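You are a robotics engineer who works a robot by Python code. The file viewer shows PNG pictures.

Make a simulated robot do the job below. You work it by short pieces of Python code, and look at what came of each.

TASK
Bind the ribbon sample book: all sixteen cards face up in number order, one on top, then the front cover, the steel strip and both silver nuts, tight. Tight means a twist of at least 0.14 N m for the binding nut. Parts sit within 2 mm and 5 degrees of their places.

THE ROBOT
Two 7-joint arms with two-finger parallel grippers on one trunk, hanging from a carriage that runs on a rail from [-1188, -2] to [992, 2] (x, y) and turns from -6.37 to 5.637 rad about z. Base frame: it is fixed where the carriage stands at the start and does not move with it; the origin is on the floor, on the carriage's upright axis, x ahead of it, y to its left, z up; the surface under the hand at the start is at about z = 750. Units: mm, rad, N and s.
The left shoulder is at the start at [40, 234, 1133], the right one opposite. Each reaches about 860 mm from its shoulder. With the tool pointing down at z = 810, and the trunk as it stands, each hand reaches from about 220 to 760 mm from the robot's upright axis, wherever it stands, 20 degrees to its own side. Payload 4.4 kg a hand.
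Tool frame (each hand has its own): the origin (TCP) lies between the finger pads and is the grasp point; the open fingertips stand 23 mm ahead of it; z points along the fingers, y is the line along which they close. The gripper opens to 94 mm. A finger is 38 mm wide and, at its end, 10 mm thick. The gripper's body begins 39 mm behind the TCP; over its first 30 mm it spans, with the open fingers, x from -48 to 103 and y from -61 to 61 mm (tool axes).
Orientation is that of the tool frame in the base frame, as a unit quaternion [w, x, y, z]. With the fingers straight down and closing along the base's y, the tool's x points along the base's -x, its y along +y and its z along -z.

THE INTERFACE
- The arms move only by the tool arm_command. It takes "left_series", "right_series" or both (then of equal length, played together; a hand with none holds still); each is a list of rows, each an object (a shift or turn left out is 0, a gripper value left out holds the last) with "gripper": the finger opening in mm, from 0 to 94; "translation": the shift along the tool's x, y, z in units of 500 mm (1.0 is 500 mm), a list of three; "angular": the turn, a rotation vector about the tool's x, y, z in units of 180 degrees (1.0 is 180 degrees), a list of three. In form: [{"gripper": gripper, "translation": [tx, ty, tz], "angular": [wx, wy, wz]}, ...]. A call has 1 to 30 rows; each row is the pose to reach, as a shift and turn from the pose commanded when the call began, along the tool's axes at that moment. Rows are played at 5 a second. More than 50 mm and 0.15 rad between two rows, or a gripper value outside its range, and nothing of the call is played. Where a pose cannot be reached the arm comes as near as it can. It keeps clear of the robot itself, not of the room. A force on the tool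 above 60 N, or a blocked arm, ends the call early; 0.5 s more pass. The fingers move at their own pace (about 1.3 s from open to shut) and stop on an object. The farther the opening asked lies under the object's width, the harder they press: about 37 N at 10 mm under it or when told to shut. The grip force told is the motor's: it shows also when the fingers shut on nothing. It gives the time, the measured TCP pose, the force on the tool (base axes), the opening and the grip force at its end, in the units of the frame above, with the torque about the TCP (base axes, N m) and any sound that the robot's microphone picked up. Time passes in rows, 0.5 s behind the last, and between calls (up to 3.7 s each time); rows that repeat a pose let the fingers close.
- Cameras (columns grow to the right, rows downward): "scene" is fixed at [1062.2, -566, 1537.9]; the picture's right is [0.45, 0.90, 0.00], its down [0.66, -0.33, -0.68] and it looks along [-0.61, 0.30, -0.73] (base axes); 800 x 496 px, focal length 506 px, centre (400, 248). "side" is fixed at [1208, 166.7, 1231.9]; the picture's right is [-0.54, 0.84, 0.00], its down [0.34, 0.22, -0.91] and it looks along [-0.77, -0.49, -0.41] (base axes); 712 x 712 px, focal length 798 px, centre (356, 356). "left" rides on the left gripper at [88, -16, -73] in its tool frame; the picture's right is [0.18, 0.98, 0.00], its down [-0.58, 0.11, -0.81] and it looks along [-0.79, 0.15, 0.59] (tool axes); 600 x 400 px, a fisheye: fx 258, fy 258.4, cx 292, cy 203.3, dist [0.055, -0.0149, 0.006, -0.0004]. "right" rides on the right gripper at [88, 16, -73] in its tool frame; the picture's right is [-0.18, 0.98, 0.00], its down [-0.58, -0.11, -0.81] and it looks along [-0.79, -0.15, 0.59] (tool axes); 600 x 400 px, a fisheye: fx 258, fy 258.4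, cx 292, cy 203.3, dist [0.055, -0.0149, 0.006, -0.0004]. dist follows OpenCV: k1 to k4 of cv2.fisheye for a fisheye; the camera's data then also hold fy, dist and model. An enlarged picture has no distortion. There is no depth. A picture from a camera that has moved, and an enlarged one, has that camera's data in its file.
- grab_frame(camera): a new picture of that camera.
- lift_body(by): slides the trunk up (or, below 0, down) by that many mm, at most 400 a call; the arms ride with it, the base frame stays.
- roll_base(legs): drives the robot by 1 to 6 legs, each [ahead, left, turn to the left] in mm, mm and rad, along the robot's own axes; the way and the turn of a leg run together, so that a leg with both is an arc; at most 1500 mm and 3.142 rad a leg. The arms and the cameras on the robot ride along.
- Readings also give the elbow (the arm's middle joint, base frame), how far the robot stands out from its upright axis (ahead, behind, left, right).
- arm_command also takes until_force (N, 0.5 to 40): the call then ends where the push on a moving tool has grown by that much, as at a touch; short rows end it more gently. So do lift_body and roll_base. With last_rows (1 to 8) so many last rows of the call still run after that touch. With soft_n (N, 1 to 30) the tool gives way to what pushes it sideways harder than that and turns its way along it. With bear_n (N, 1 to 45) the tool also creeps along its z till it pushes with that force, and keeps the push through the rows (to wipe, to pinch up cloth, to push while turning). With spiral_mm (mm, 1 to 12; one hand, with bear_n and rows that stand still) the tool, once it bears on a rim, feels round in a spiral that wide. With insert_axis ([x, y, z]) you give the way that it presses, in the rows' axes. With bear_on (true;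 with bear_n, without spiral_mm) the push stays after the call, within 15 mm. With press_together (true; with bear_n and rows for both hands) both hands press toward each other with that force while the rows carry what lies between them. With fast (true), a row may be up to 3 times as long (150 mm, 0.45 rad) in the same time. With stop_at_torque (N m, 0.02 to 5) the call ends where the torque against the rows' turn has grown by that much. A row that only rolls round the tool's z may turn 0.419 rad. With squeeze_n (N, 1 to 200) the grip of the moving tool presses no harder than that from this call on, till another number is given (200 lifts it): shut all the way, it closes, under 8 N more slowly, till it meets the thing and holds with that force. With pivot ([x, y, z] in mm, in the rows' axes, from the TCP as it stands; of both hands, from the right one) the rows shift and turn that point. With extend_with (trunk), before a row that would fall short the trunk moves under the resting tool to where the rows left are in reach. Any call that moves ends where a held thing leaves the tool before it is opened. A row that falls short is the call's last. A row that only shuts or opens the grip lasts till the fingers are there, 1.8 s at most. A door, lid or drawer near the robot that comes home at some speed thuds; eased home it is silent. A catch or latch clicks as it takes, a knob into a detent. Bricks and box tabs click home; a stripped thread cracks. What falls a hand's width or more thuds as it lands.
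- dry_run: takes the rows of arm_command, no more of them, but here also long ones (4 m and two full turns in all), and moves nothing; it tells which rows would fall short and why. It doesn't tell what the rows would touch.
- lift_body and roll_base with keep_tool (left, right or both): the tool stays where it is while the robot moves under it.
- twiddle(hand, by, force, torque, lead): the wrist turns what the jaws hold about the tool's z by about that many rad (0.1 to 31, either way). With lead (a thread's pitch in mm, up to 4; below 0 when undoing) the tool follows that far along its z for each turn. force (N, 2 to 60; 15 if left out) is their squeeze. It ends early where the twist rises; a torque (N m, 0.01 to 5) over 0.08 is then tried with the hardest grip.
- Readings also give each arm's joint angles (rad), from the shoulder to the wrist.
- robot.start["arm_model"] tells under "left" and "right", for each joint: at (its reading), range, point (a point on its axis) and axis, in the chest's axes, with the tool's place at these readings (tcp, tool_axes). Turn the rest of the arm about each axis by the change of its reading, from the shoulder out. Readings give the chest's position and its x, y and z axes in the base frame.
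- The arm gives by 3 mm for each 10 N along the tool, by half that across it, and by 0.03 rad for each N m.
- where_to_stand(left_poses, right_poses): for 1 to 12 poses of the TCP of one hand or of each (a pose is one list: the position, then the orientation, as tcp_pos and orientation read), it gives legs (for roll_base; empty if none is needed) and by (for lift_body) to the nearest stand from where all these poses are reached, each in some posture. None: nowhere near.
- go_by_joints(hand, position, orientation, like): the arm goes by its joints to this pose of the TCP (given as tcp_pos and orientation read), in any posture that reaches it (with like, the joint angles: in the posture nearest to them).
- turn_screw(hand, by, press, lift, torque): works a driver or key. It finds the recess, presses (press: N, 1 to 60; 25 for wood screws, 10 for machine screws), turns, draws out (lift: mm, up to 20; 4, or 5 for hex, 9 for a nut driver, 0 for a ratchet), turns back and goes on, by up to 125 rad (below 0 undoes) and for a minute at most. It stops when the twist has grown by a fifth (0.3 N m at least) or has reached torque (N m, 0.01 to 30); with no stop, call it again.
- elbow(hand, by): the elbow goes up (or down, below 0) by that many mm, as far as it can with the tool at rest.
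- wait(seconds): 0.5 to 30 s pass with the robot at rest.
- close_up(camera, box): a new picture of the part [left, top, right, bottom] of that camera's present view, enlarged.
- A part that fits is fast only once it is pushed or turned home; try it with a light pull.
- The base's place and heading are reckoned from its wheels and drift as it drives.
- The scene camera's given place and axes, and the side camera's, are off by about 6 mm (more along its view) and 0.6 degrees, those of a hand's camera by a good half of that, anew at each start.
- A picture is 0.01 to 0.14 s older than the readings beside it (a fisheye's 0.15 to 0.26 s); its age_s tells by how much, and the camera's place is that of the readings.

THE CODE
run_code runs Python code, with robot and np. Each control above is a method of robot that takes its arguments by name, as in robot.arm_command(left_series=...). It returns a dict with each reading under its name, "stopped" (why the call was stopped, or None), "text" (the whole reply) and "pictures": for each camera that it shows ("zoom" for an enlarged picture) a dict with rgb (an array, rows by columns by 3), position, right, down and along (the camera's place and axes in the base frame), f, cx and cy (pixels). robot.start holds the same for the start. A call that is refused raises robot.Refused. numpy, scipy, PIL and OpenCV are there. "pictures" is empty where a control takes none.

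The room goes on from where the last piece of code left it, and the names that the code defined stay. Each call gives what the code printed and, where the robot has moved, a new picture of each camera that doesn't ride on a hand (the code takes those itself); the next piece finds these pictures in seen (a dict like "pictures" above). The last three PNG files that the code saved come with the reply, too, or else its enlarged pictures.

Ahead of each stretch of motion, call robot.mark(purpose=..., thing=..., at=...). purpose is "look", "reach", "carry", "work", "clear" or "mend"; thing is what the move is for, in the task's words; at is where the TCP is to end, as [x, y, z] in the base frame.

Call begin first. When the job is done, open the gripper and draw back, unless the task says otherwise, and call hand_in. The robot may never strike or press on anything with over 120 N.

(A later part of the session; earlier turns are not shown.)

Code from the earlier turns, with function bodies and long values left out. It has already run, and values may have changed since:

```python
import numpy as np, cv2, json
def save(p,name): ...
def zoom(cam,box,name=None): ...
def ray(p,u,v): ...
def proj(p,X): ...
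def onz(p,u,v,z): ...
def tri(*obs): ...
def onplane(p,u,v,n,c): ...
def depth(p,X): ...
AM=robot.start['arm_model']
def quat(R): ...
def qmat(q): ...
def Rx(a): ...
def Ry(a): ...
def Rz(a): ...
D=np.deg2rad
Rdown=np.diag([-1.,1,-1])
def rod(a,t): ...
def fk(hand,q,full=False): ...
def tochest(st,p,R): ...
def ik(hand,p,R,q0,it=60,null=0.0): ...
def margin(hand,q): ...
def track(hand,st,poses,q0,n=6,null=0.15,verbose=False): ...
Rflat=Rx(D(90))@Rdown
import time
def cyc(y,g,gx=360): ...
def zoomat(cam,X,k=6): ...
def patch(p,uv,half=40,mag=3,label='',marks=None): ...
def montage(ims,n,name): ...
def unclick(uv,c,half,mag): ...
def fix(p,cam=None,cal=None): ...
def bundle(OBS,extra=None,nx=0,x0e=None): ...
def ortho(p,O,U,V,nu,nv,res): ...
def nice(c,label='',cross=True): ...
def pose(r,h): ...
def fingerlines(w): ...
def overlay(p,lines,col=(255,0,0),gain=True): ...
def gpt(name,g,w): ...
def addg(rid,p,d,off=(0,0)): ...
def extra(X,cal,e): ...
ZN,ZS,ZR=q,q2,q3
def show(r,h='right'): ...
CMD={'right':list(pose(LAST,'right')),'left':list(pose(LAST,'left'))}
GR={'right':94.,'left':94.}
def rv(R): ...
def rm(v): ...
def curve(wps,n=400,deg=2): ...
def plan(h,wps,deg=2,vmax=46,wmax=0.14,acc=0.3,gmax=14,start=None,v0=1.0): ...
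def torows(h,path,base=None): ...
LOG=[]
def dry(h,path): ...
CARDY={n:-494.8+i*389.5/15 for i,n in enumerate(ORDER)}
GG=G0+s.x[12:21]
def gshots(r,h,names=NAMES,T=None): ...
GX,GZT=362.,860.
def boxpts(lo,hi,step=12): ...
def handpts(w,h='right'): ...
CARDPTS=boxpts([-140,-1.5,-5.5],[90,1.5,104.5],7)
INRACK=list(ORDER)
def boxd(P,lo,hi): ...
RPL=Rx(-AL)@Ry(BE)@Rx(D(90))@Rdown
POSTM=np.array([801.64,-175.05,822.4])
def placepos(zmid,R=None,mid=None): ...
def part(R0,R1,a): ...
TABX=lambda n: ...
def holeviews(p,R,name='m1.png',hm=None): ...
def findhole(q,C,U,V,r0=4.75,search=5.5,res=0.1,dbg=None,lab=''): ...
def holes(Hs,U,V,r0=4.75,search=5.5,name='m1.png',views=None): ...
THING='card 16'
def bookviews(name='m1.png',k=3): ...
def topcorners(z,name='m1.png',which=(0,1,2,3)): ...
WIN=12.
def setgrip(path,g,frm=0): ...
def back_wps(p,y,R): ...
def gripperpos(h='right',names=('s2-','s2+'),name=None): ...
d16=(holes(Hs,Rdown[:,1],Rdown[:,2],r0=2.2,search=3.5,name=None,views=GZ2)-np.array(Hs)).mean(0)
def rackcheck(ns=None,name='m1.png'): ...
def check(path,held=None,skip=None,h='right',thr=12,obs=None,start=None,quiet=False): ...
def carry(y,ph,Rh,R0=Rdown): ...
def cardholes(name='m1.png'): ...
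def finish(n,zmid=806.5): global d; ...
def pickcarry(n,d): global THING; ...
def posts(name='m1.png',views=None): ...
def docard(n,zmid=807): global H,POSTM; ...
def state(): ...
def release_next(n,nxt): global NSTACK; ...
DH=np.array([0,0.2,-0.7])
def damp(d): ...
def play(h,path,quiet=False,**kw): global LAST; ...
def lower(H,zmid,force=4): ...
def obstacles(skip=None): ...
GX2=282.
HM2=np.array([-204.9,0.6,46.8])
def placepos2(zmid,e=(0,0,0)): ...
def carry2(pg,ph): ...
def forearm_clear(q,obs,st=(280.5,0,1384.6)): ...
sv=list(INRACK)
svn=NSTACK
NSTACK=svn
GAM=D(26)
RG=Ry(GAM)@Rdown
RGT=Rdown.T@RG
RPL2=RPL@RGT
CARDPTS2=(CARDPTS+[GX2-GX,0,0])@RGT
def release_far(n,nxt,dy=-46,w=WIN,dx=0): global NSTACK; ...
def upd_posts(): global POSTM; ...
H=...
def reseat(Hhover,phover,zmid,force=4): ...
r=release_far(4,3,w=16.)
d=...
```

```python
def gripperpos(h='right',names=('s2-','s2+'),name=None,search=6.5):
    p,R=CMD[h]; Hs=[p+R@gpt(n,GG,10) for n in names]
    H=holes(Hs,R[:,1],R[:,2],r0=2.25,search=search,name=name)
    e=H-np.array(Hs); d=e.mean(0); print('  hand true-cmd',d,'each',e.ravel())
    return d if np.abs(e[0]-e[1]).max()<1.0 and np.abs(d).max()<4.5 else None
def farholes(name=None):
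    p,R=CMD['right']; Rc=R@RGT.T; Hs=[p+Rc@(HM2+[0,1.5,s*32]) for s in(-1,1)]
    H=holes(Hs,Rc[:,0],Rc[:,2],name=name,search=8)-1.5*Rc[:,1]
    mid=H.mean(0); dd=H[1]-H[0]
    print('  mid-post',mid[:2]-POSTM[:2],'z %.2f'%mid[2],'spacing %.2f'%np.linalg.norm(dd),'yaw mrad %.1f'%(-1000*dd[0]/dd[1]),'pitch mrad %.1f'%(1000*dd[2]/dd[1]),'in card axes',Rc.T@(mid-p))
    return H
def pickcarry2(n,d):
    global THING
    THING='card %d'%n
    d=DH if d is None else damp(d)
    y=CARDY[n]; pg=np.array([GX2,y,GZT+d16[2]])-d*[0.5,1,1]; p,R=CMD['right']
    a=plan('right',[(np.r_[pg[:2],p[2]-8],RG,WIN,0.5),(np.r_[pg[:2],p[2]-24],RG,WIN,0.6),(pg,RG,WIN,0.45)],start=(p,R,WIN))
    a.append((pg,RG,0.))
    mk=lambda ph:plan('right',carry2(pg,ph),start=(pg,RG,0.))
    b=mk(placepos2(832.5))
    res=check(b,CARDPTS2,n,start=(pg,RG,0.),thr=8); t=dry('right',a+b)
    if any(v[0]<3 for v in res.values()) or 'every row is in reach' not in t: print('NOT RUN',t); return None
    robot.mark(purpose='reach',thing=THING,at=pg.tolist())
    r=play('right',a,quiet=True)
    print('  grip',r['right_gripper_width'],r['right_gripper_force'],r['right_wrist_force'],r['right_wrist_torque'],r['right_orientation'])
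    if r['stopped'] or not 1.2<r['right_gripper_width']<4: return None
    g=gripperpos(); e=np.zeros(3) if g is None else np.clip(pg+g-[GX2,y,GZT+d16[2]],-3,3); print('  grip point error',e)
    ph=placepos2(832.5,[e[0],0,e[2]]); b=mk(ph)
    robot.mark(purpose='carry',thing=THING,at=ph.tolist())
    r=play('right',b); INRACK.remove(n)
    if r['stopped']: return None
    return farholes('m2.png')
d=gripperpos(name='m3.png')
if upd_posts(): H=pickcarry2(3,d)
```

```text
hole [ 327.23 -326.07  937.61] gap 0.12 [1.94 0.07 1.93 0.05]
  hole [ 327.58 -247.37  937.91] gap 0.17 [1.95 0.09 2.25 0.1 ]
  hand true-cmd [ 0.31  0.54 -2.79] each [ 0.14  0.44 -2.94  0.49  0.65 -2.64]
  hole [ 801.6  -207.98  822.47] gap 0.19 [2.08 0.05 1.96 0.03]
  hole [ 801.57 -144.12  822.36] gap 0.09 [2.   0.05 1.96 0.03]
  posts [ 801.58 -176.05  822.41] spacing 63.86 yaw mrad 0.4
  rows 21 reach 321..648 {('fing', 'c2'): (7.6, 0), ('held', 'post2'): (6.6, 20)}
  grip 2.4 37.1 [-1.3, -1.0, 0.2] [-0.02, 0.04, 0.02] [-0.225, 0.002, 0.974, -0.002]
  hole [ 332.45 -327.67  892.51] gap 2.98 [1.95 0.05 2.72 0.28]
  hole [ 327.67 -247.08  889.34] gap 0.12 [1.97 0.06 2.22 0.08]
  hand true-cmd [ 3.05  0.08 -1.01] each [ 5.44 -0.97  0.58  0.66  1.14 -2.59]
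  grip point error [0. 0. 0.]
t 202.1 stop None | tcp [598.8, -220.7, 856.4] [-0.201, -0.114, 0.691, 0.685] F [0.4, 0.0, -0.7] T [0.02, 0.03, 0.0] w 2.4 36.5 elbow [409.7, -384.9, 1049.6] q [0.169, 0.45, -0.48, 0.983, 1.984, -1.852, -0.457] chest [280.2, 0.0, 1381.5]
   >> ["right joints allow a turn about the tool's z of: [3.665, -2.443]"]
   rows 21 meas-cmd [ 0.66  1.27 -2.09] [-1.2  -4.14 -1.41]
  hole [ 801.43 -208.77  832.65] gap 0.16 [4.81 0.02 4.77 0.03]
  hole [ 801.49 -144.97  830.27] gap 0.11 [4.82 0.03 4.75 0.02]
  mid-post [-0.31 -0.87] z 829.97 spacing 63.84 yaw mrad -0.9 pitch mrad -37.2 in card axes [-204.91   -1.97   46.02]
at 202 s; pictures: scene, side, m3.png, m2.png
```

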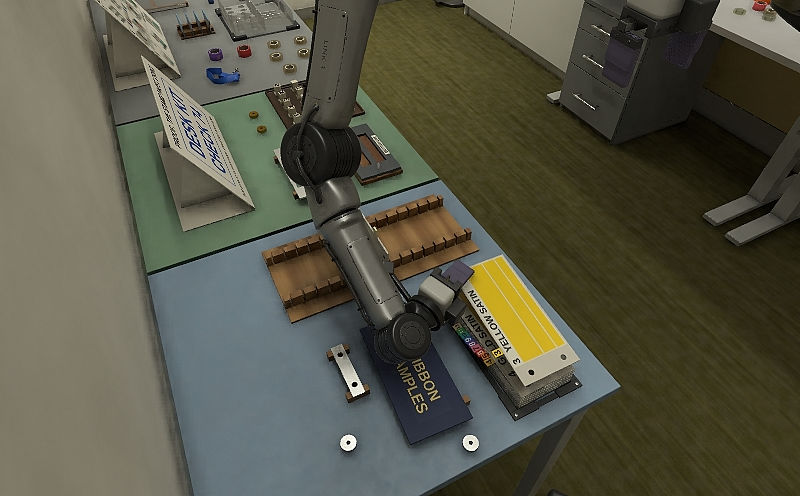

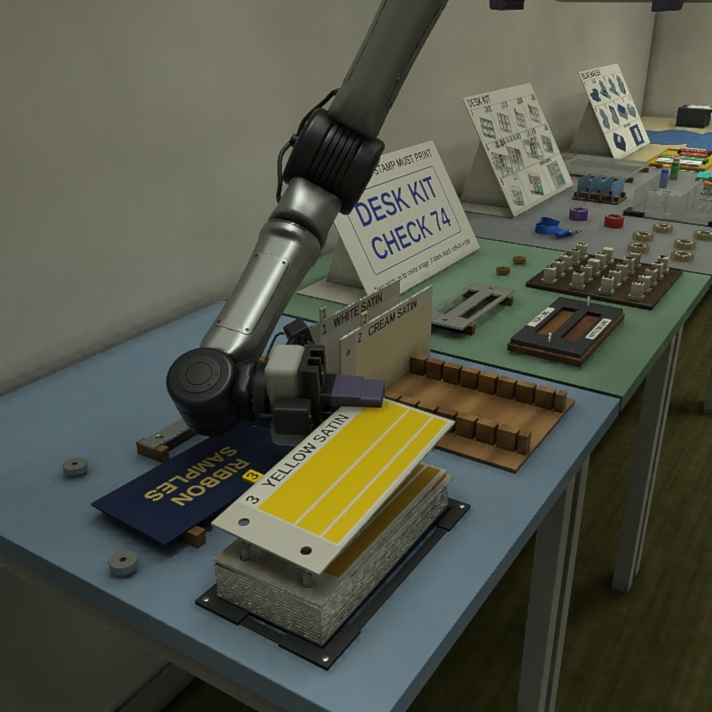

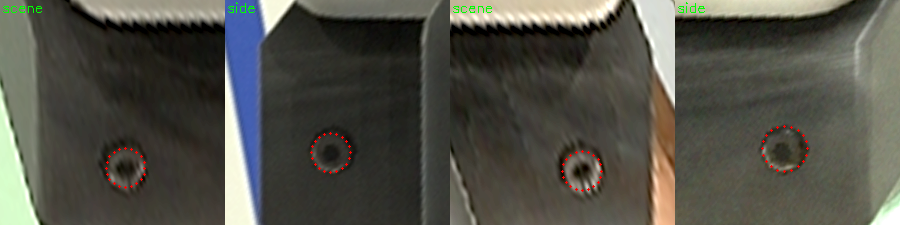

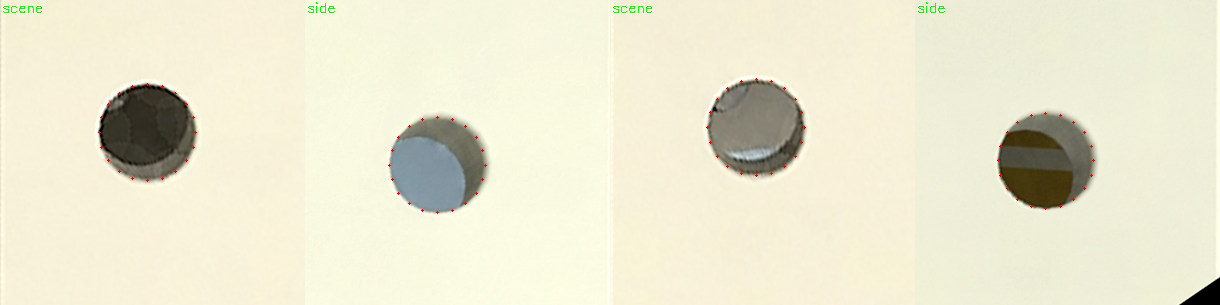

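```python
def lower2(H,zmid,force=4):
    p,R=CMD['right']; mid=H.mean(0); dd=H[1]-H[0]; yaw=-dd[0]/dd[1]
    Q=Rz(-0.7*yaw) if abs(yaw)>0.005 else np.eye(3)
    off=mid[:2]-POSTM[:2]; keep=np.clip(0.3*off,-0.6,0.6)
    pe=np.r_[POSTM[:2]+keep,zmid]+Q@(p-mid); R=Q@R
    pe[2]=0.6*pe[2]+0.4*(zmid+26.5)
    path=plan('right',[(np.r_[pe[:2],p[2]-1],R,0),(np.r_[pe[:2],p[2]-7],R,0),(pe,R,0)],vmax=5,acc=0.6)
    robot.mark(purpose='carry',thing=THING,at=pe.tolist())
    return play('right',path,until_force=force)
ph_=CMD['right'][0].copy()
r=lower2(H,807.7,force=3)
if r['stopped']: r=reseat(H,ph_,807.7,force=3)
if r is not None and not r['stopped']:
    p,R=CMD['right']; robot.mark(purpose='clear',thing='card 3',at=(p+[0,-46,2.5]).tolist())
    r=play('right',[(p,R,WIN)])
state()
```

```text
t 203.8 stop None | tcp [597.8, -221.3, 834.2] [-0.201, -0.114, 0.691, 0.685] F [0.0, -1.0, -0.1] T [0.02, 0.05, 0.03] w 2.4 36.6 elbow [421.6, -371.8, 1043.1] q [0.215, 0.408, -0.501, 0.838, 1.946, -1.874, -0.548] chest [280.2, 0.1, 1381.5]
   >> ["right joints allow a turn about the tool's z of: [3.665, -2.443]"]
   rows 7 meas-cmd [-0.55  0.06 -1.21] [-1.2  -4.14 -1.41]
t 204.5 stop None | tcp [597.9, -221.3, 834.2] [-0.201, -0.114, 0.691, 0.685] F [-0.4, -0.6, 0.0] T [0.0, 0.02, 0.03] w 12.6 0.3 elbow [421.6, -371.8, 1043.1] q [0.215, 0.408, -0.503, 0.838, 1.946, -1.874, -0.548] chest [280.2, 0.1, 1381.5]
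   >> ["right joints allow a turn about the tool's z of: [3.665, -2.443]"]
   rows 1 meas-cmd [-0.45  0.06 -1.21] [-1.2  -4.14 -1.41]
at 205 s; pictures: scene, side, m1.png
```

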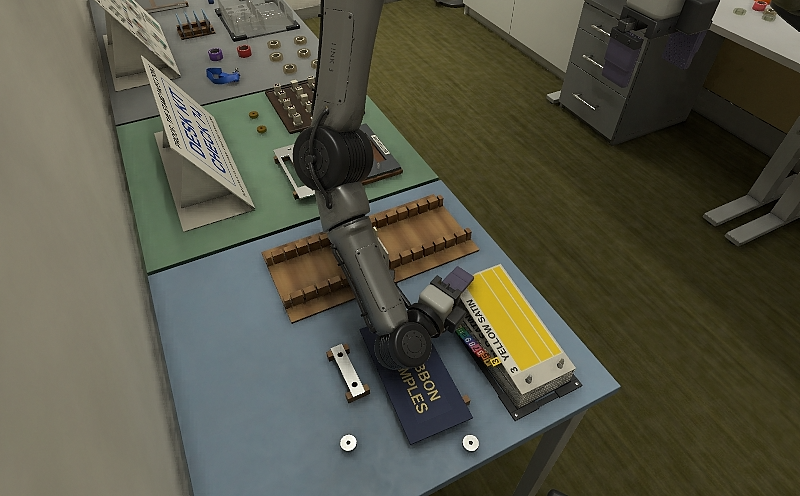

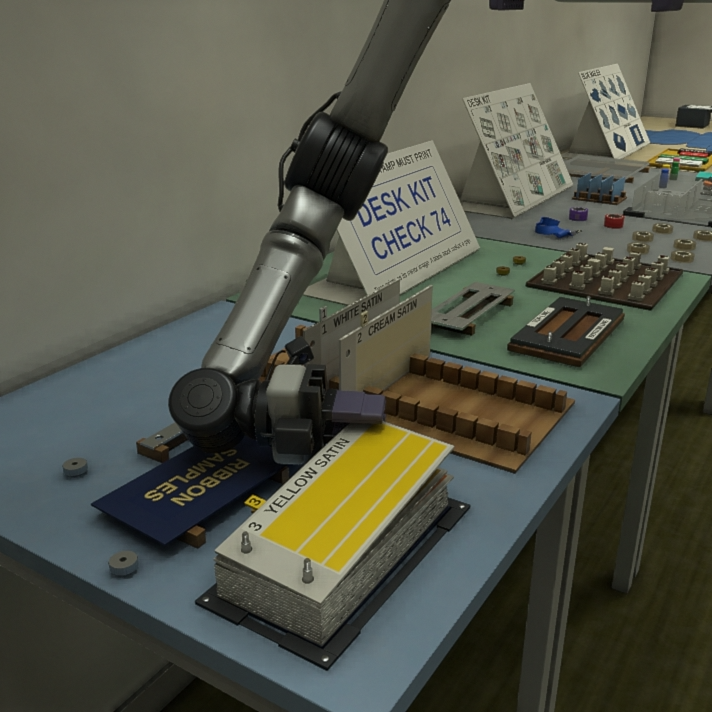

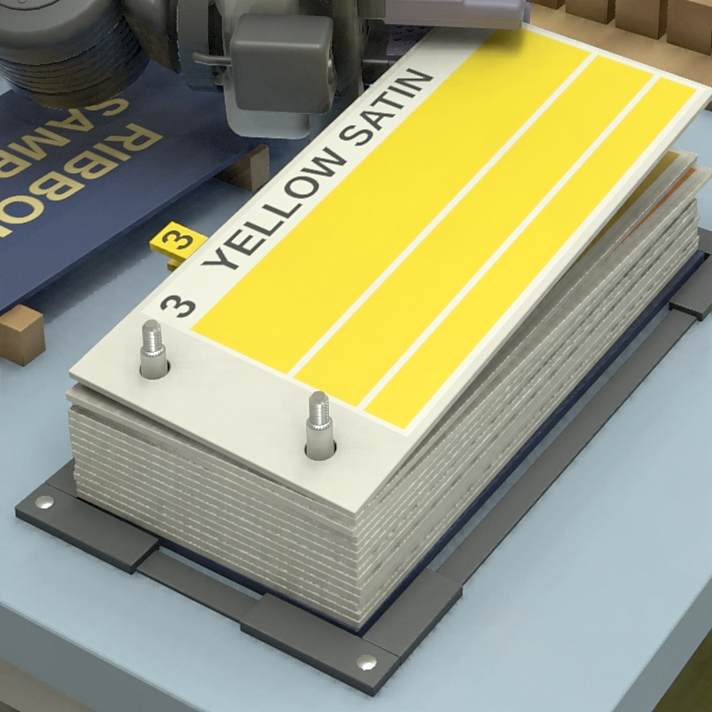

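```python
def release_far(n,nxt,dy=-46,w=WIN,dx=0):
    global NSTACK
    p,R=CMD['right']; out=p+[dx,dy,2.5]
    robot.mark(purpose='clear',thing='card %d'%n,at=out.tolist())
    wp=[(p+[0.6*dx,0.6*dy,1.5],R,w,0.9),(out+[0,-4,0],R,w,0.8)]
    y=CARDY[nxt]
    wp+=[(out+[0,-4,65],R,w),([out[0]-50,0.6*out[1]+0.4*y,975],part(R,RG,0.5),w),([400,y,955],RG,w),([GX2,y,925]-DH,RG,w),([GX2,y,908]-DH,RG,w,0.6)]
    path=plan('right',wp,start=(p,R,w),v0=0.9)
    res=check(path,thr=10); t=dry('right',path)
    if any(v[0]<2 and v[1]>0 for v in res.values()) or 'every row' not in t: print('NOT RUN',t); return None
    if GR['right']!=w:
        r=play('right',[(p,R,w)],quiet=True)
        if r['stopped']: return r
    NSTACK+=1
    robot.mark(purpose='reach',thing='card %d'%nxt,at=[GX2,y,GZT])
    return play('right',path)
DH=np.array([0,0.4,-1.8])
r=release_far(3,2)
if r is not None and not r['stopped']: d=gripperpos()
state()
```

```text
rows 19 reach 321..672 {('wrist', 'cover'): (6.8, 0)}
t 208.7 stop None | tcp [282.0, -312.3, 904.9] [-0.224, -0.001, 0.975, 0.0] F [-0.3, -0.2, -0.2] T [0.0, 0.02, 0.01] w 12.6 0.0 elbow [251.2, -571.6, 1228.5] q [-0.538, 1.166, -0.831, 2.311, 0.618, -1.288, 1.052] chest [280.7, -0.1, 1385.3]
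   >> ["right joints allow a turn about the tool's z of: [3.316, -4.363]"]
   rows 19 meas-cmd [ 0.    1.13 -4.9 ] [ 0.45 -2.14  1.95]
  hole [ 326.99 -351.64  938.42] gap 0.38 [1.97 0.07 2.26 0.12]
  hole [ 326.91 -273.05  938.48] gap 0.41 [1.95 0.06 2.26 0.1 ]
  hand true-cmd [-0.14  1.09 -3.2 ] each [-0.11  1.04 -3.23 -0.18  1.14 -3.17]
at 209 s; pictures: scene, side, m1.png
```

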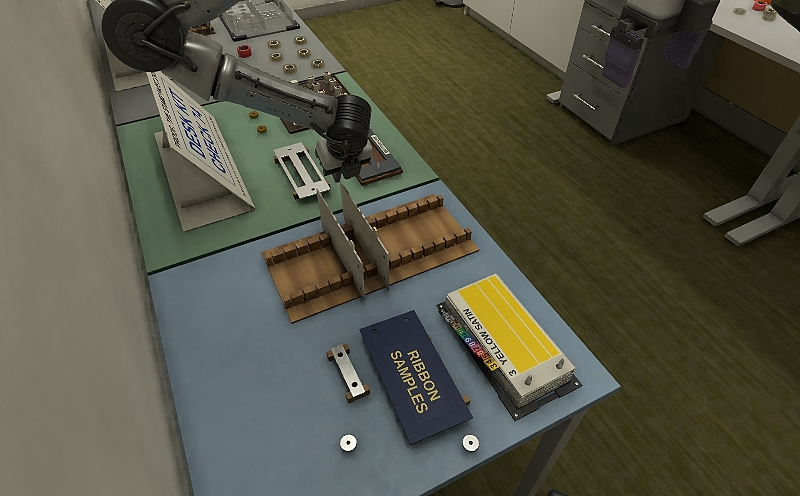

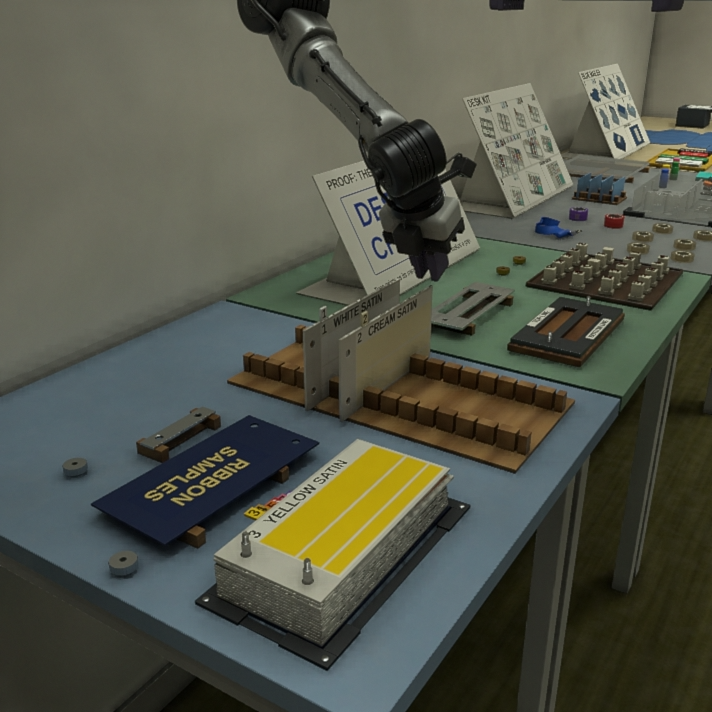

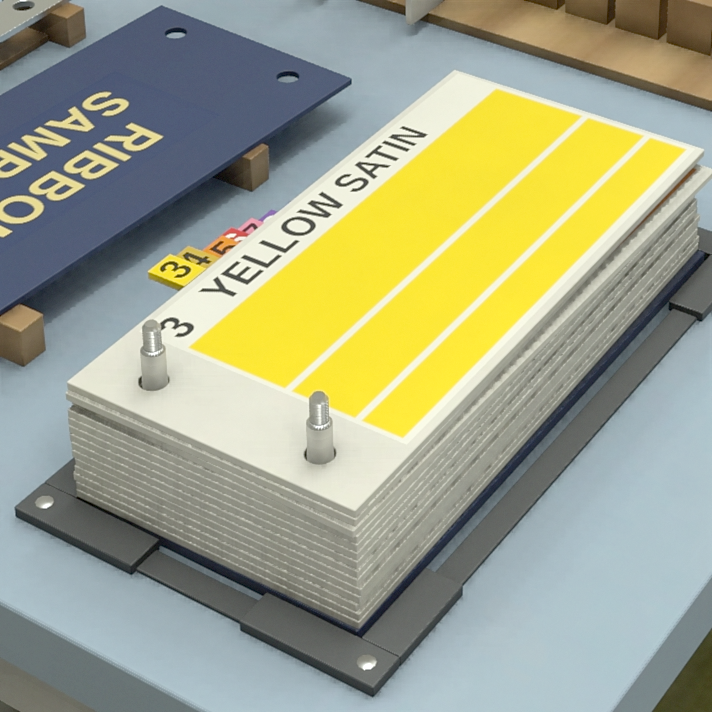

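```python
DH=np.array([0,0.6,-2.4]); HM2=np.array([-204.9,-0.8,46.4])
def dofar(n,zmid):
    global H
    if not upd_posts(): return False
    H=pickcarry2(n,d)
    if H is None or abs(np.linalg.norm(H[1]-H[0])-63.85)>0.4: return False
    ph_=CMD['right'][0].copy()
    r=lower2(H,zmid,force=3)
    if r['stopped']: r=reseat(H,ph_,zmid,force=3)
    return r is not None and not r['stopped']
if dofar(2,807.7):
    r=release_far(2,1)
    if r is not None and not r['stopped']: d=gripperpos()
state()
```

```text
hole [ 801.61 -207.97  822.48] gap 0.17 [2.08 0.05 1.96 0.03]
  hole [ 801.56 -144.12  822.33] gap 0.12 [2.   0.05 1.97 0.03]
  posts [ 801.59 -176.04  822.4 ] spacing 63.85 yaw mrad 0.7
  rows 21 reach 327..646 {('held', 'post2'): (8.0, 20)}
  grip 2.5 37.1 [0.4, -0.8, -0.4] [-0.01, 0.04, 0.0] [-0.224, -0.001, 0.975, 0.0]
  hole [ 327.79 -352.43  890.24] gap 0.04 [1.92 0.11 1.97 0.05]
  hole [ 327.82 -273.65  890.55] gap 0.06 [1.97 0.12 2.27 0.1 ]
  hand true-cmd [ 0.67  0.86 -2.53] each [ 0.66  0.72 -2.68  0.68  1.01 -2.37]
  grip point error [ 0.71 -0.01  0.31]
t 215.1 stop None | tcp [598.0, -220.4, 859.2] [-0.201, -0.113, 0.69, 0.686] F [0.3, 0.1, -1.5] T [0.02, 0.06, -0.01] w 2.5 37.2 elbow [402.4, -385.0, 1049.2] q [0.161, 0.45, -0.468, 0.998, 1.983, -1.854, -0.449] chest [281.5, 0.7, 1382.7]
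   >> ["right joints allow a turn about the tool's z of: [3.665, -2.618]"]
   rows 21 meas-cmd [-1.02  1.43 -0.59] [ 1.15 -2.14 -2.97]
  hole [ 800.13 -207.89  836.36] gap 0.55 [4.84 0.03 4.81 0.02]
  hole [ 800.38 -144.07  834.21] gap 0.54 [4.86 0.05 4.79 0.03]
  mid-post [-1.52  0.01] z 833.80 spacing 63.86 yaw mrad -3.9 pitch mrad -33.8 in card axes [-202.53    0.3    46.68]
t 217.5 stop stopped in row 7 (right hand): the force on the tool changed by as much as was asked; the commanded pose now lies on the row's line, as far along as the tool got | tcp [599.3, -221.9, 834.7] [-0.201, -0.114, 0.69, 0.686] F [-2.1, -1.3, -0.2] T [0.0, -0.04, 0.03] w 2.5 36.8 elbow [425.5, -363.9, 1047.3] q [0.223, 0.401, -0.497, 0.817, 1.936, -1.885, -0.56] chest [281.3, 0.5, 1382.7]
   >> ["right joints allow a turn about the tool's z of: [3.665, -2.443]", "stopped in row 7 (right hand): the force on the tool changed by as much as was asked; the commanded pose now lies on the row's line, as far along as the tool got"]
  hole [ 802.3  -207.93  810.89] gap 0.15 [4.95 0.05 4.85 0.05]
  hole [ 802.34 -144.08  808.59] gap 0.18 [4.98 0.05 4.84 0.05]
  hole [ 801.64 -207.99  822.42] gap 0.13 [2.04 0.06 1.96 0.03]
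  hole [ 801.61 -144.12  822.32] gap 0.10 [1.99 0.03 1.97 0.03]
  posts [ 801.62 -176.05  822.37] spacing 63.87 yaw mrad 0.3
  off [  0.48   0.01 -13.02   0.54  -0.01 -15.23]
t 218.6 stop None | tcp [599.3, -221.8, 833.0] [-0.2, -0.112, 0.691, 0.686] F [-1.9, -1.1, -1.0] T [0.0, 0.01, 0.01] w 2.5 37.4 elbow [422.2, -367.7, 1045.3] q [0.218, 0.405, -0.494, 0.827, 1.939, -1.88, -0.552] chest [281.4, 0.5, 1382.7]
   >> ["right joints allow a turn about the tool's z of: [3.665, -2.443]"]
   rows 4 meas-cmd [-0.28  0.11 -1.15] [-0.4  -2.55 -6.31]
  rows 19 reach 338..673 {('wrist', 'cover'): (5.6, 0)}
t 223.8 stop None | tcp [281.5, -363.9, 909.2] [-0.224, 0.002, 0.975, 0.0] F [0.2, -0.3, -0.1] T [0.0, 0.01, -0.01] w 12.7 0.0 elbow [279.6, -592.5, 1275.4] q [-0.559, 1.328, -0.84, 2.272, 0.684, -1.103, 1.03] chest [281.6, 0.5, 1382.9]
   >> ["right joints allow a turn about the tool's z of: [3.491, -4.189]"]
   rows 19 meas-cmd [-0.5   1.67 -1.2 ] [-0.9  -2.14 -3.9 ]
  hole [ 326.88 -402.53  941.16] gap 0.08 [1.93 0.06 1.99 0.08]
  hole [ 327.15 -323.95  940.91] gap 0.11 [1.88 0.07 1.96 0.07]
  hand true-cmd [-0.08  2.33 -1.22] each [-0.21  2.28 -1.09  0.06  2.37 -1.34]
at 224 s; pictures: scene, side, m2.png, m1.png
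```

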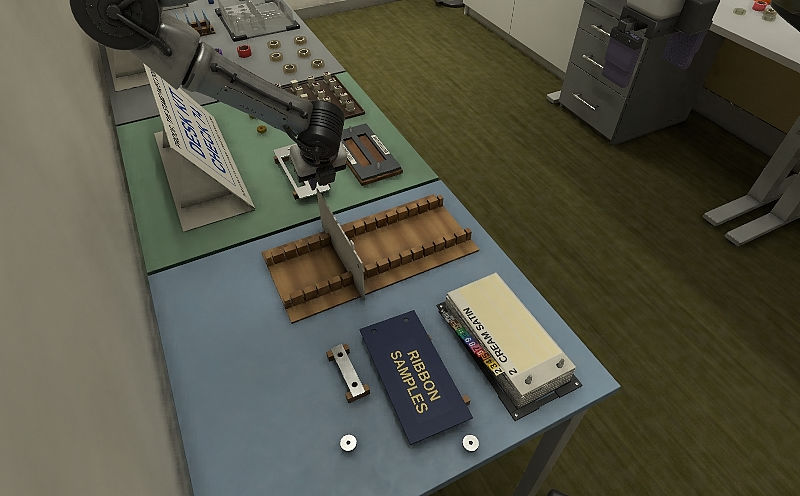

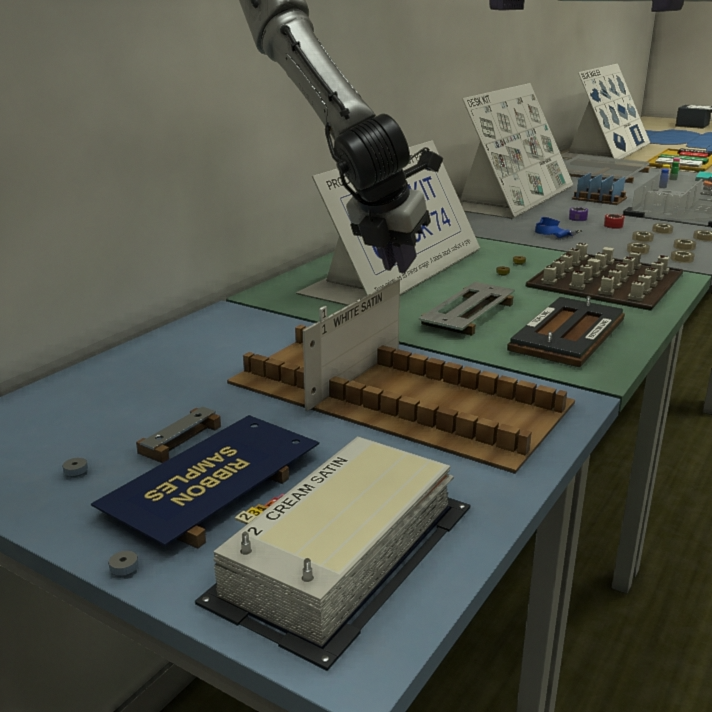

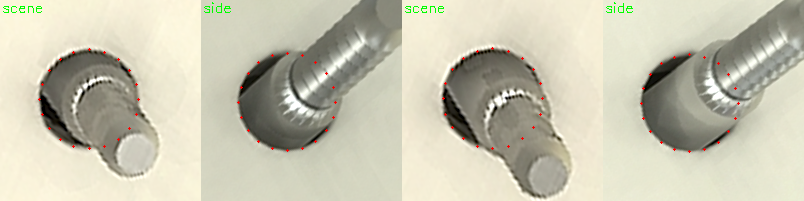

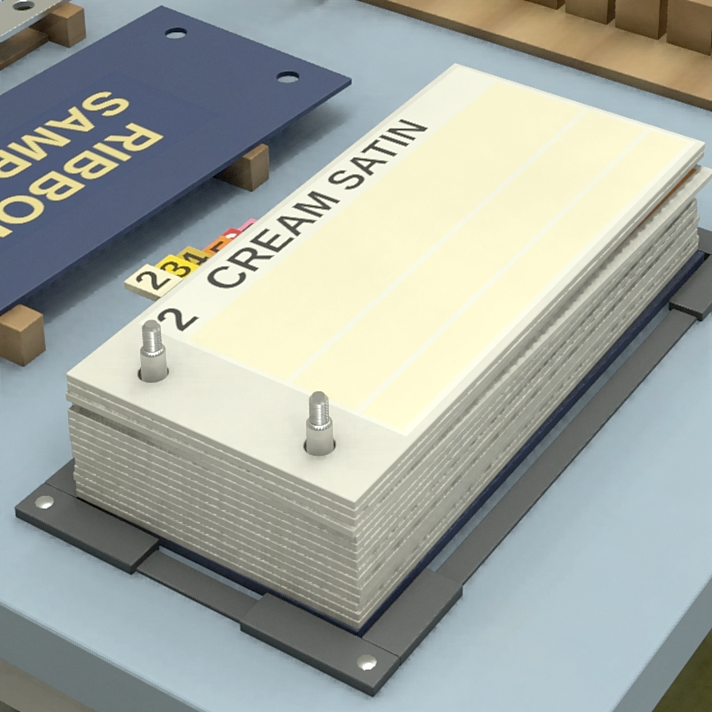

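```python
z=fix(ZR)
top=[onz(z,u,v,766.1) for u,v in((402,345),(454,307),(403,285))]; print('near rail top',top)
print('rail bottom',onplane(z,412,422,[1,0,0],top[0][0]))
z=fix(ZS); print('strip corners',[onz(z,u-712,v,769.6) for u,v in((857,398),(938,427),(1311,204),(1233,178))])
b=onz(z,987-712,449,766.4); print('block',b,onplane(z,991-712,516,[1,0,0],b[0]),[onz(z,u-712,v,766.4) for u,v in((833,388),(1028,421),(1339,233),(1198,184))])
ims=[overlay(zoomat('scene',[770,-415,760]),[]),overlay(zoomat('side',[785,-400,760]),[])]; montage(ims,2,'m1.png')
def rpick(psi,al=D(7)): return Rz(D(-3.5)+psi)@Rx(-al)@Rflat
def rplace(psi,be=D(4.5),al=D(1)): return Rx(al)@Ry(be)@Rz(-np.pi+psi)@Rflat
def coverposes(psi):
    R1,R2=rpick(psi),rplace(psi)
    L=[([786,-420,802],R1),([780,-400,900],R1)]
    for a in(0.25,0.5,0.75): L.append(([780-a*184,-400+a*282,910],Rz(psi-np.pi*a)@Rflat))
    return L+[([596,-118,860],R2),([596,-118,825],R2),([550,-118,825],R2)]
q0=[0.2,0.45,-0.48,0.9,1.98,-1.85,-0.45]
import itertools; t0=time.time(); res=[]
for psi in (0,D(15),D(30)):
  for xc,hd,zc in itertools.product((400,480,560,640),(0,0.3,0.6),(1285,1385)):
    st=(xc,hd,zc); sh=Rz(hd)@[40,-234.4,0]+[xc,0,zc]
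    ds=[np.linalg.norm(np.array(p)-162*R[:,2]-sh) for p,R in coverposes(psi)]
    if max(ds)>690: continue
    o=track('right',st,coverposes(psi),q0,n=2,null=0.1)
    e=max(x[1] for x in o)
    if e<0.01: print(round(np.rad2deg(psi)),st,'d %.0f..%.0f'%(min(ds),max(ds)),np.min([margin('right',x[0]) for x in o],0),'elb',np.round(o[0][3]),np.round(o[-2][3]))
print(time.time()-t0)
```

```text
near rail top [array([ 773.71, -295.25,  766.1 ]), array([ 761.93, -295.09,  766.1 ]), array([ 762.02, -305.96,  766.1 ])]
rail bottom [ 773.71 -294.76  751.36]
strip corners [array([ 685.27, -463.65,  769.6 ]), array([ 684.61, -442.96,  769.6 ]), array([ 580.73, -443.66,  769.6 ]), array([ 580.87, -464.8 ,  769.6 ])]
block [ 681.72 -433.64  766.4 ] [ 681.72 -434.7   751.45] [array([ 681.45, -474.67,  766.4 ]), array([ 670.24, -434.51,  766.4 ]), array([ 582.65, -434.74,  766.4 ]), array([ 582.37, -473.45,  766.4 ])]
24.027385234832764
at 224 s; pictures: m1.png
```

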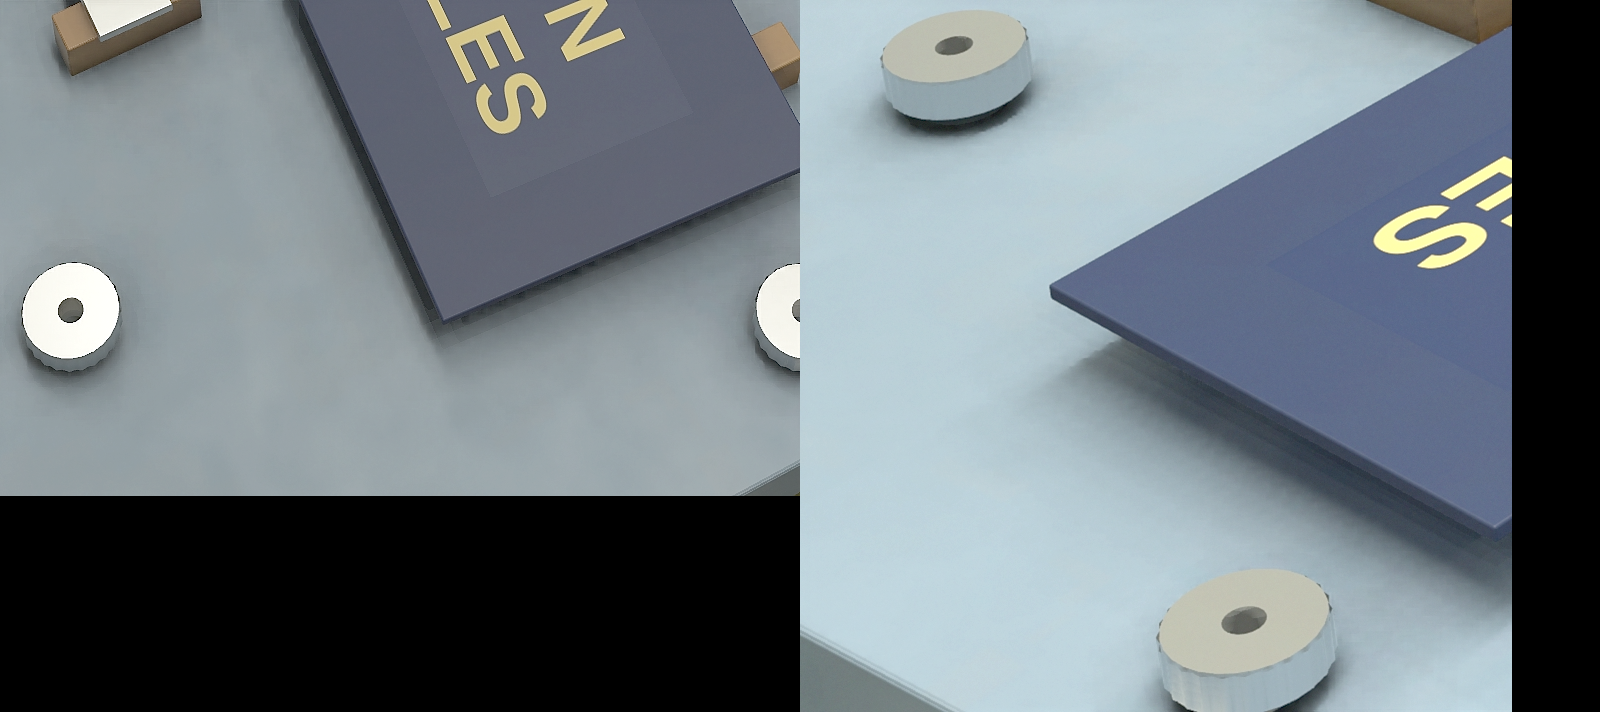

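```python
def allik(h,st,p,R,n=24):
    """solutions over the elbow's swivel, by seeding"""
    lo,hi=np.array(AM[h]['range']).T; rs=np.random.RandomState(1); out=[]
    for k in range(n):
        q,e=ik(h,*tochest(st,p,R),lo+(hi-lo)*(0.15+0.7*rs.rand(7)),it=40,null=0.1)
        if e<1e-3: out.append(q)
    return out
for psi,st in ((0,(480,0,1285)),(D(15),(560,0,1285)),(D(30),(640,0,1285)),(D(15),(480,0.6,1285))):
    print(np.rad2deg(psi),st); o=track('right',st,coverposes(psi),q0,n=2,null=0.1,verbose=True)
    for p,R in (coverposes(psi)[0],coverposes(psi)[-2]):
        S=allik('right',st,p,R,12); S.sort(key=lambda q:-margin('right',q).min())
        for q in S[:3]: print('    sol',q,'%.2f'%margin('right',q).min(),np.round(Rz(st[1])@fk('right',q,True)[2][3]+[st[0],0,st[2]]))
```

```text
0.0 (480, 0, 1285)
[ 786 -420  802] [-0.1   0.75 -0.14  1.08  2.23 -1.69 -0.56] err 0.000 marg 0.32 elbow [ 523. -486. 1005.]
[ 780 -400  900] [-0.33  0.83  0.07  1.53  2.3  -1.55 -0.31] err 0.000 marg 0.40 elbow [ 469. -512. 1037.]
[ 734. -330.  910.] [-0.7   0.32  0.39  1.97  2.18 -1.01 -0.22] err 0.000 marg 0.45 elbow [ 315. -362.  997.]
[ 688. -259.  910.] [-0.9  -0.33  0.31  2.2   2.18 -0.55 -0.62] err 0.000 marg 0.08 elbow [ 258. -123. 1040.]
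[ 642. -188.  910.] [-1.04 -0.4   0.15  2.26  2.86 -0.31 -1.36] err 0.513 marg 0.00 elbow [ 237.  -92. 1083.]
[ 596 -118  860] [-0.68 -0.38 -0.44  1.7   1.12  1.92  0.31] err 0.906 marg 0.00 elbow [ 327.  -82. 1001.]
[ 596 -118  825] [-0.62 -0.37 -0.41  1.57  1.19  1.94  0.39] err 0.000 marg 0.03 elbow [343. -88. 988.]
[ 550 -118  825] [-0.73 -0.36 -0.42  1.59  1.19  1.95  0.48] err 0.000 marg 0.04 elbow [ 312.  -90. 1008.]
    sol [-0.02  0.91 -0.52  1.08 -0.62  1.55  2.44] 0.46 [ 543. -521. 1043.]
    sol [-0.06  0.86 -0.37  1.08 -0.73  1.59  2.49] 0.42 [ 534. -510. 1029.]
    sol [ 0.04  0.96 -0.68  1.08  2.63 -1.51 -0.76] 0.23 [ 554. -531. 1056.]
    sol [-0.62 -0.36 -0.42  1.57  1.2   1.95  0.39] 0.04 [343. -91. 986.]
    sol [-0.61 -0.35 -0.43  1.57 -1.93 -1.97 -2.76] 0.04 [344. -94. 984.]
    sol [-0.62 -0.36 -0.42  1.57  1.2   1.95  0.39] 0.04 [343. -90. 986.]
14.999999999999998 (560, 0, 1285)
[ 786 -420  802] [-0.21  0.85 -0.25  1.18  2.21 -1.79 -0.7 ] err 0.000 marg 0.22 elbow [ 576. -510. 1031.]
[ 780 -400  900] [-0.48  1.01 -0.05  1.61  2.38 -1.63 -0.52] err 0.000 marg 0.31 elbow [ 535. -551. 1093.]
[ 734. -330.  910.] [-0.88  0.46  0.36  1.95  2.33 -1.21 -0.4 ] err 0.000 marg 0.27 elbow [ 364. -412. 1052.]
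[ 688. -259.  910.] [-1.05 -0.28  0.42  2.16  2.21 -0.91 -0.58] err 0.000 marg 0.10 elbow [ 299. -145. 1079.]
[ 642. -188.  910.] [-1.15 -0.4   0.14  2.09  2.86 -0.68 -1.38] err 0.321 marg 0.00 elbow [ 296.  -92. 1116.]
[ 596 -118  860] [-1.15 -0.4   0.26  2.15  2.86 -0.19 -1.08] err 1.091 marg 0.00 elbow [ 294.  -96. 1116.]
[ 596 -118  825] [-1.15 -0.4   0.27  2.04  2.86 -0.3  -1.09] err 1.087 marg 0.00 elbow [ 294.  -96. 1116.]
[ 550 -118  825] [-1.15 -0.4   0.32  1.86  2.86 -0.53 -1.1 ] err 1.096 marg 0.00 elbow [ 294.  -97. 1116.]
    sol [-0.12  0.98 -0.56  1.18 -0.72  1.66  2.33] 0.34 [ 600. -537. 1062.]
    sol [-0.15  0.95 -0.48  1.18 -0.77  1.69  2.35] 0.32 [ 594. -532. 1055.]
    sol [ 0.21  1.12 -1.19  1.18  2.75 -1.54 -1.02] 0.12 [ 650. -559. 1102.]
    sol [-0.86 -0.28 -0.5   1.61  1.1   1.81  0.55] 0.13 [ 348. -118. 1031.]
    sol [-0.81 -0.2  -0.59  1.61 -1.96 -1.9  -2.64] 0.10 [ 355. -144. 1015.]
    sol [-0.81 -0.19 -0.59  1.61 -1.96 -1.91 -2.64] 0.10 [ 355. -145. 1015.]
29.999999999999996 (640, 0, 1285)
[ 786 -420  802] [-0.32  0.95 -0.37  1.3   2.15 -1.82 -0.86] err 0.000 marg 0.19 elbow [ 636. -532. 1060.]
[ 780 -400  900] [-0.6   1.22 -0.24  1.71  2.38 -1.61 -0.77] err 0.000 marg 0.30 elbow [ 628. -583. 1155.]
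[ 734. -330.  910.] [-1.06  0.66  0.28  1.93  2.43 -1.35 -0.63] err 0.000 marg 0.09 elbow [ 440. -470. 1117.]
[ 688. -259.  910.] [-1.12 -0.26  0.56  2.08  2.2  -1.3  -0.57] err 0.000 marg 0.03 elbow [ 361. -153. 1103.]
[ 642. -188.  910.] [-1.15 -0.4   0.22  1.8   2.86 -1.1  -1.37] err 0.268 marg 0.00 elbow [ 375.  -94. 1116.]
[ 596 -118  860] [-1.15 -0.4   0.29  1.59  2.86 -1.1  -1.35] err 0.896 marg 0.00 elbow [ 374.  -96. 1116.]
[ 596 -118  825] [-1.15 -0.4   0.29  1.56  2.86 -1.07 -1.33] err 0.882 marg 0.00 elbow [ 374.  -96. 1116.]
[ 550 -118  825] [-1.15 -0.4   0.36  1.36  2.86 -1.3  -1.33] err 0.868 marg 0.00 elbow [ 373.  -98. 1116.]
    sol [ 0.32  1.19 -1.5   1.3  -0.5   1.52  1.97] 0.48 [ 735. -570. 1125.]
    sol [ 0.21  1.18 -1.34  1.3   2.58 -1.55 -1.13] 0.28 [ 723. -569. 1120.]
    sol [-0.27  1.01 -0.49  1.3  -0.92  1.76  2.24] 0.24 [ 649. -543. 1073.]
    sol [-1.01 -0.15 -0.59  1.55  1.02  1.77  0.71] 0.14 [ 381. -162. 1068.]
    sol [-0.94 -0.05 -0.73  1.55  1.13  1.89  0.64] 0.11 [ 393. -195. 1045.]
    sol [-1.06 -0.23 -0.49  1.55 -2.21 -1.68 -2.37] 0.09 [ 378. -136. 1085.]
14.999999999999998 (480, 0.6, 1285)
[ 786 -420  802] [-0.83  0.72  0.27  1.03  2.44 -1.8  -0.97] err 0.000 marg 0.21 elbow [ 636. -484. 1077.]
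[ 780 -400  900] [-1.03  0.53  0.7   1.49  2.34 -1.81 -0.61] err 0.000 marg 0.12 elbow [ 551. -485. 1102.]
[ 734. -330.  910.] [-0.9  -0.14  1.    1.82  2.28 -1.54 -0.33] err 0.000 marg 0.19 elbow [ 398. -310. 1039.]
[ 688. -259.  910.] [-1.15 -0.4   0.53  2.03  2.83 -0.83 -1.02] err 0.063 marg 0.00 elbow [ 315. -237. 1118.]
[ 642. -188.  910.] [-1.15 -0.4   0.48  2.32  2.86 -0.09 -0.92] err 0.751 marg 0.00 elbow [ 315. -235. 1117.]
[ 596 -118  860] [-0.83 -0.4  -0.31  1.84  1.3   2.01  0.46] err 0.012 marg 0.00 elbow [ 366. -174. 1033.]
[ 596 -118  825] [-0.77 -0.4  -0.25  1.71  1.36  2.01  0.54] err 0.009 marg 0.00 elbow [ 380. -166. 1019.]
[ 550 -118  825] [-0.86 -0.4  -0.3   1.69  1.38  2.01  0.65] err 0.048 marg 0.00 elbow [ 360. -178. 1040.]
    sol [-0.11  1.22 -1.7   1.03  0.46  1.71  1.45] 0.30 [ 821. -464. 1129.]
    sol [-0.85  0.77  0.18  1.03 -0.62  1.76  2.13] 0.24 [ 647. -490. 1086.]
    sol [ 0.16  1.19 -2.14  1.03 -2.51 -1.77 -1.79] 0.24 [ 844. -444. 1119.]
    sol [ 0.71  0.05 -2.4   1.71  1.8  -1.99 -0.54] 0.01 [831. -38. 987.]
at 224 s; pictures: none, as the robot has not moved
```

```python
def rpick(psi,al=D(7)): return Rz(D(-3.5)+psi)@Rx(-al)@Rflat
def rplace(psi,be=D(5),al=D(0)): return Rx(al)@Ry(be)@Rz(-np.pi+psi)@Rflat
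qrel=np.array([0.22,0.46,-0.5,0.8,2.0,-1.9,-0.6])
t0=time.time()
for psi,xa,xb in [(45,600,400),(45,620,450),(60,660,400),(60,700,450),(75,720,400),(90,760,400),(90,800,430),(60,660,330),(45,600,330)]:
    ps=D(psi); R1,R2=rpick(ps),rplace(ps); dx=xa-280.5
    pp=np.array([795,-410+max(0,psi-45),802.]); pl=np.array([595,-126-max(0,psi-45),827.])
    A=[([598+dx,-275,890],RPL2),(pp-60*R1[:,2]+[0,0,60],R1),(pp-30*R1[:,2],R1),(pp,R1),(pp+[0,0,70],R1)]
    e=pl+[xa-xb,0,55]
    for a in(0.25,0.5,0.75): A.append(((pp+[0,0,80])*(1-a)+e*a,Rz(ps-np.pi*a)@Rflat))
    A.append((e,R2))
    o=track('right',(xa,0,1383),A,qrel,n=3,null=0.05)
    o2=track('right',(xb,0,1383),[(pl+[0,0,55],R2),(pl,R2),(pl+[-40,0,0],R2)],o[-1][0],n=2,null=0.05)
    print(psi,xa,xb,'err',np.array([x[1] for x in o+o2]),'marg',np.array([x[2] for x in o+o2]))
    print('    pick',o[3][0],np.round(o[3][3]),'place',o2[1][0],np.round(o2[1][3]))
print(time.time()-t0)
```

```text
45 600 400 err [0.   0.   0.   0.   0.   0.   0.   0.   0.59 0.59 0.58 0.33] marg [0.13 0.01 0.   0.05 0.18 0.12 0.1  0.06 0.   0.   0.   0.  ]
    pick [ 0.35  0.72 -1.31  0.62  2.22 -1.88 -1.27] [ 752. -460. 1104.] place [ 0.08 -0.4   1.61  0.03  2.33 -1.86 -1.94] [ 468. -119. 1027.]
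45 620 450 err [0.   0.   0.   0.   0.   0.   0.   0.   0.59 0.59 0.58 0.33] marg [0.13 0.02 0.04 0.08 0.19 0.13 0.1  0.05 0.   0.   0.   0.  ]
    pick [ 0.28  0.76 -1.21  0.7   2.16 -1.85 -1.25] [ 751. -472. 1106.] place [ 0.   -0.39  2.07  0.03  1.85 -1.93 -1.88] [ 475. -116. 1027.]
60 660 400 err [0.   0.   0.   0.   0.   0.   0.   0.   0.33 0.33 0.33 0.32] marg [0.13 0.03 0.08 0.17 0.26 0.21 0.09 0.23 0.   0.   0.   0.  ]
    pick [ 0.3   0.81 -1.36  0.92  2.05 -1.78 -1.23] [ 788. -485. 1117.] place [-0.65 -0.4   0.26  1.44  2.86 -0.79 -1.56] [ 254.  -96. 1088.]
60 700 450 err [0.   0.   0.   0.   0.   0.   0.   0.   0.33 0.33 0.33 0.32] marg [0.13 0.04 0.12 0.21 0.3  0.24 0.1  0.21 0.   0.   0.   0.  ]
    pick [ 0.18  0.85 -1.26  1.02  1.99 -1.74 -1.21] [ 796. -497. 1120.] place [-0.73 -0.4   0.27  1.42  2.86 -0.89 -1.54] [ 281.  -96. 1104.]
75 720 400 err [0.   0.   0.   0.   0.   0.   0.   0.   0.07 0.07 0.07 0.06] marg [0.13 0.04 0.14 0.25 0.32 0.36 0.08 0.15 0.   0.   0.   0.  ]
    pick [ 0.26  0.85 -1.46  1.14  1.87 -1.7  -1.18] [ 834. -494. 1122.] place [-0.7  -0.4   0.2   1.51  2.86 -0.74 -1.57] [ 241.  -94. 1097.]
90 760 400 err [0. 0. 0. 0. 0. 0. 0. 0. 0. 0. 0. 0.] marg [0.13 0.04 0.16 0.29 0.35 0.41 0.08 0.11 0.05 0.04 0.04 0.03]
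    pick [ 0.29  0.83 -1.6   1.28  1.71 -1.66 -1.1 ] [ 878. -489. 1118.] place [-0.7  -0.36  0.25  1.55  2.52 -0.76 -1.24] [ 235. -109. 1094.]
90 800 430 err [0. 0. 0. 0. 0. 0. 0. 0. 0. 0. 0. 0.] marg [0.13 0.04 0.19 0.31 0.38 0.44 0.1  0.1  0.04 0.04 0.04 0.03]
    pick [ 0.18  0.85 -1.52  1.33  1.64 -1.63 -1.08] [ 888. -496. 1118.] place [-0.75 -0.36  0.26  1.54  2.54 -0.81 -1.25] [ 251. -109. 1105.]
60 660 330 err [0.   0.   0.   0.   0.   0.   0.   0.   0.33 0.33 0.32 0.31] marg [0.13 0.03 0.08 0.17 0.26 0.21 0.1  0.24 0.   0.   0.   0.  ]
    pick [ 0.3   0.81 -1.36  0.92  2.05 -1.78 -1.23] [ 788. -485. 1117.] place [-0.51 -0.4   0.28  1.42  2.86 -0.69 -1.59] [ 227.  -96. 1064.]
45 600 330 err [0.   0.   0.   0.   0.   0.   0.   0.   0.58 0.58 0.58 0.32] marg [0.13 0.01 0.   0.05 0.18 0.13 0.11 0.07 0.   0.   0.   0.  ]
    pick [ 0.35  0.72 -1.31  0.62  2.22 -1.88 -1.27] [ 752. -460. 1104.] place [ 0.2  -0.39  1.1   0.03  2.86 -1.76 -2.03] [ 453. -117. 1036.]
6.5938720703125
at 224 s; pictures: none, as the robot has not moved
```

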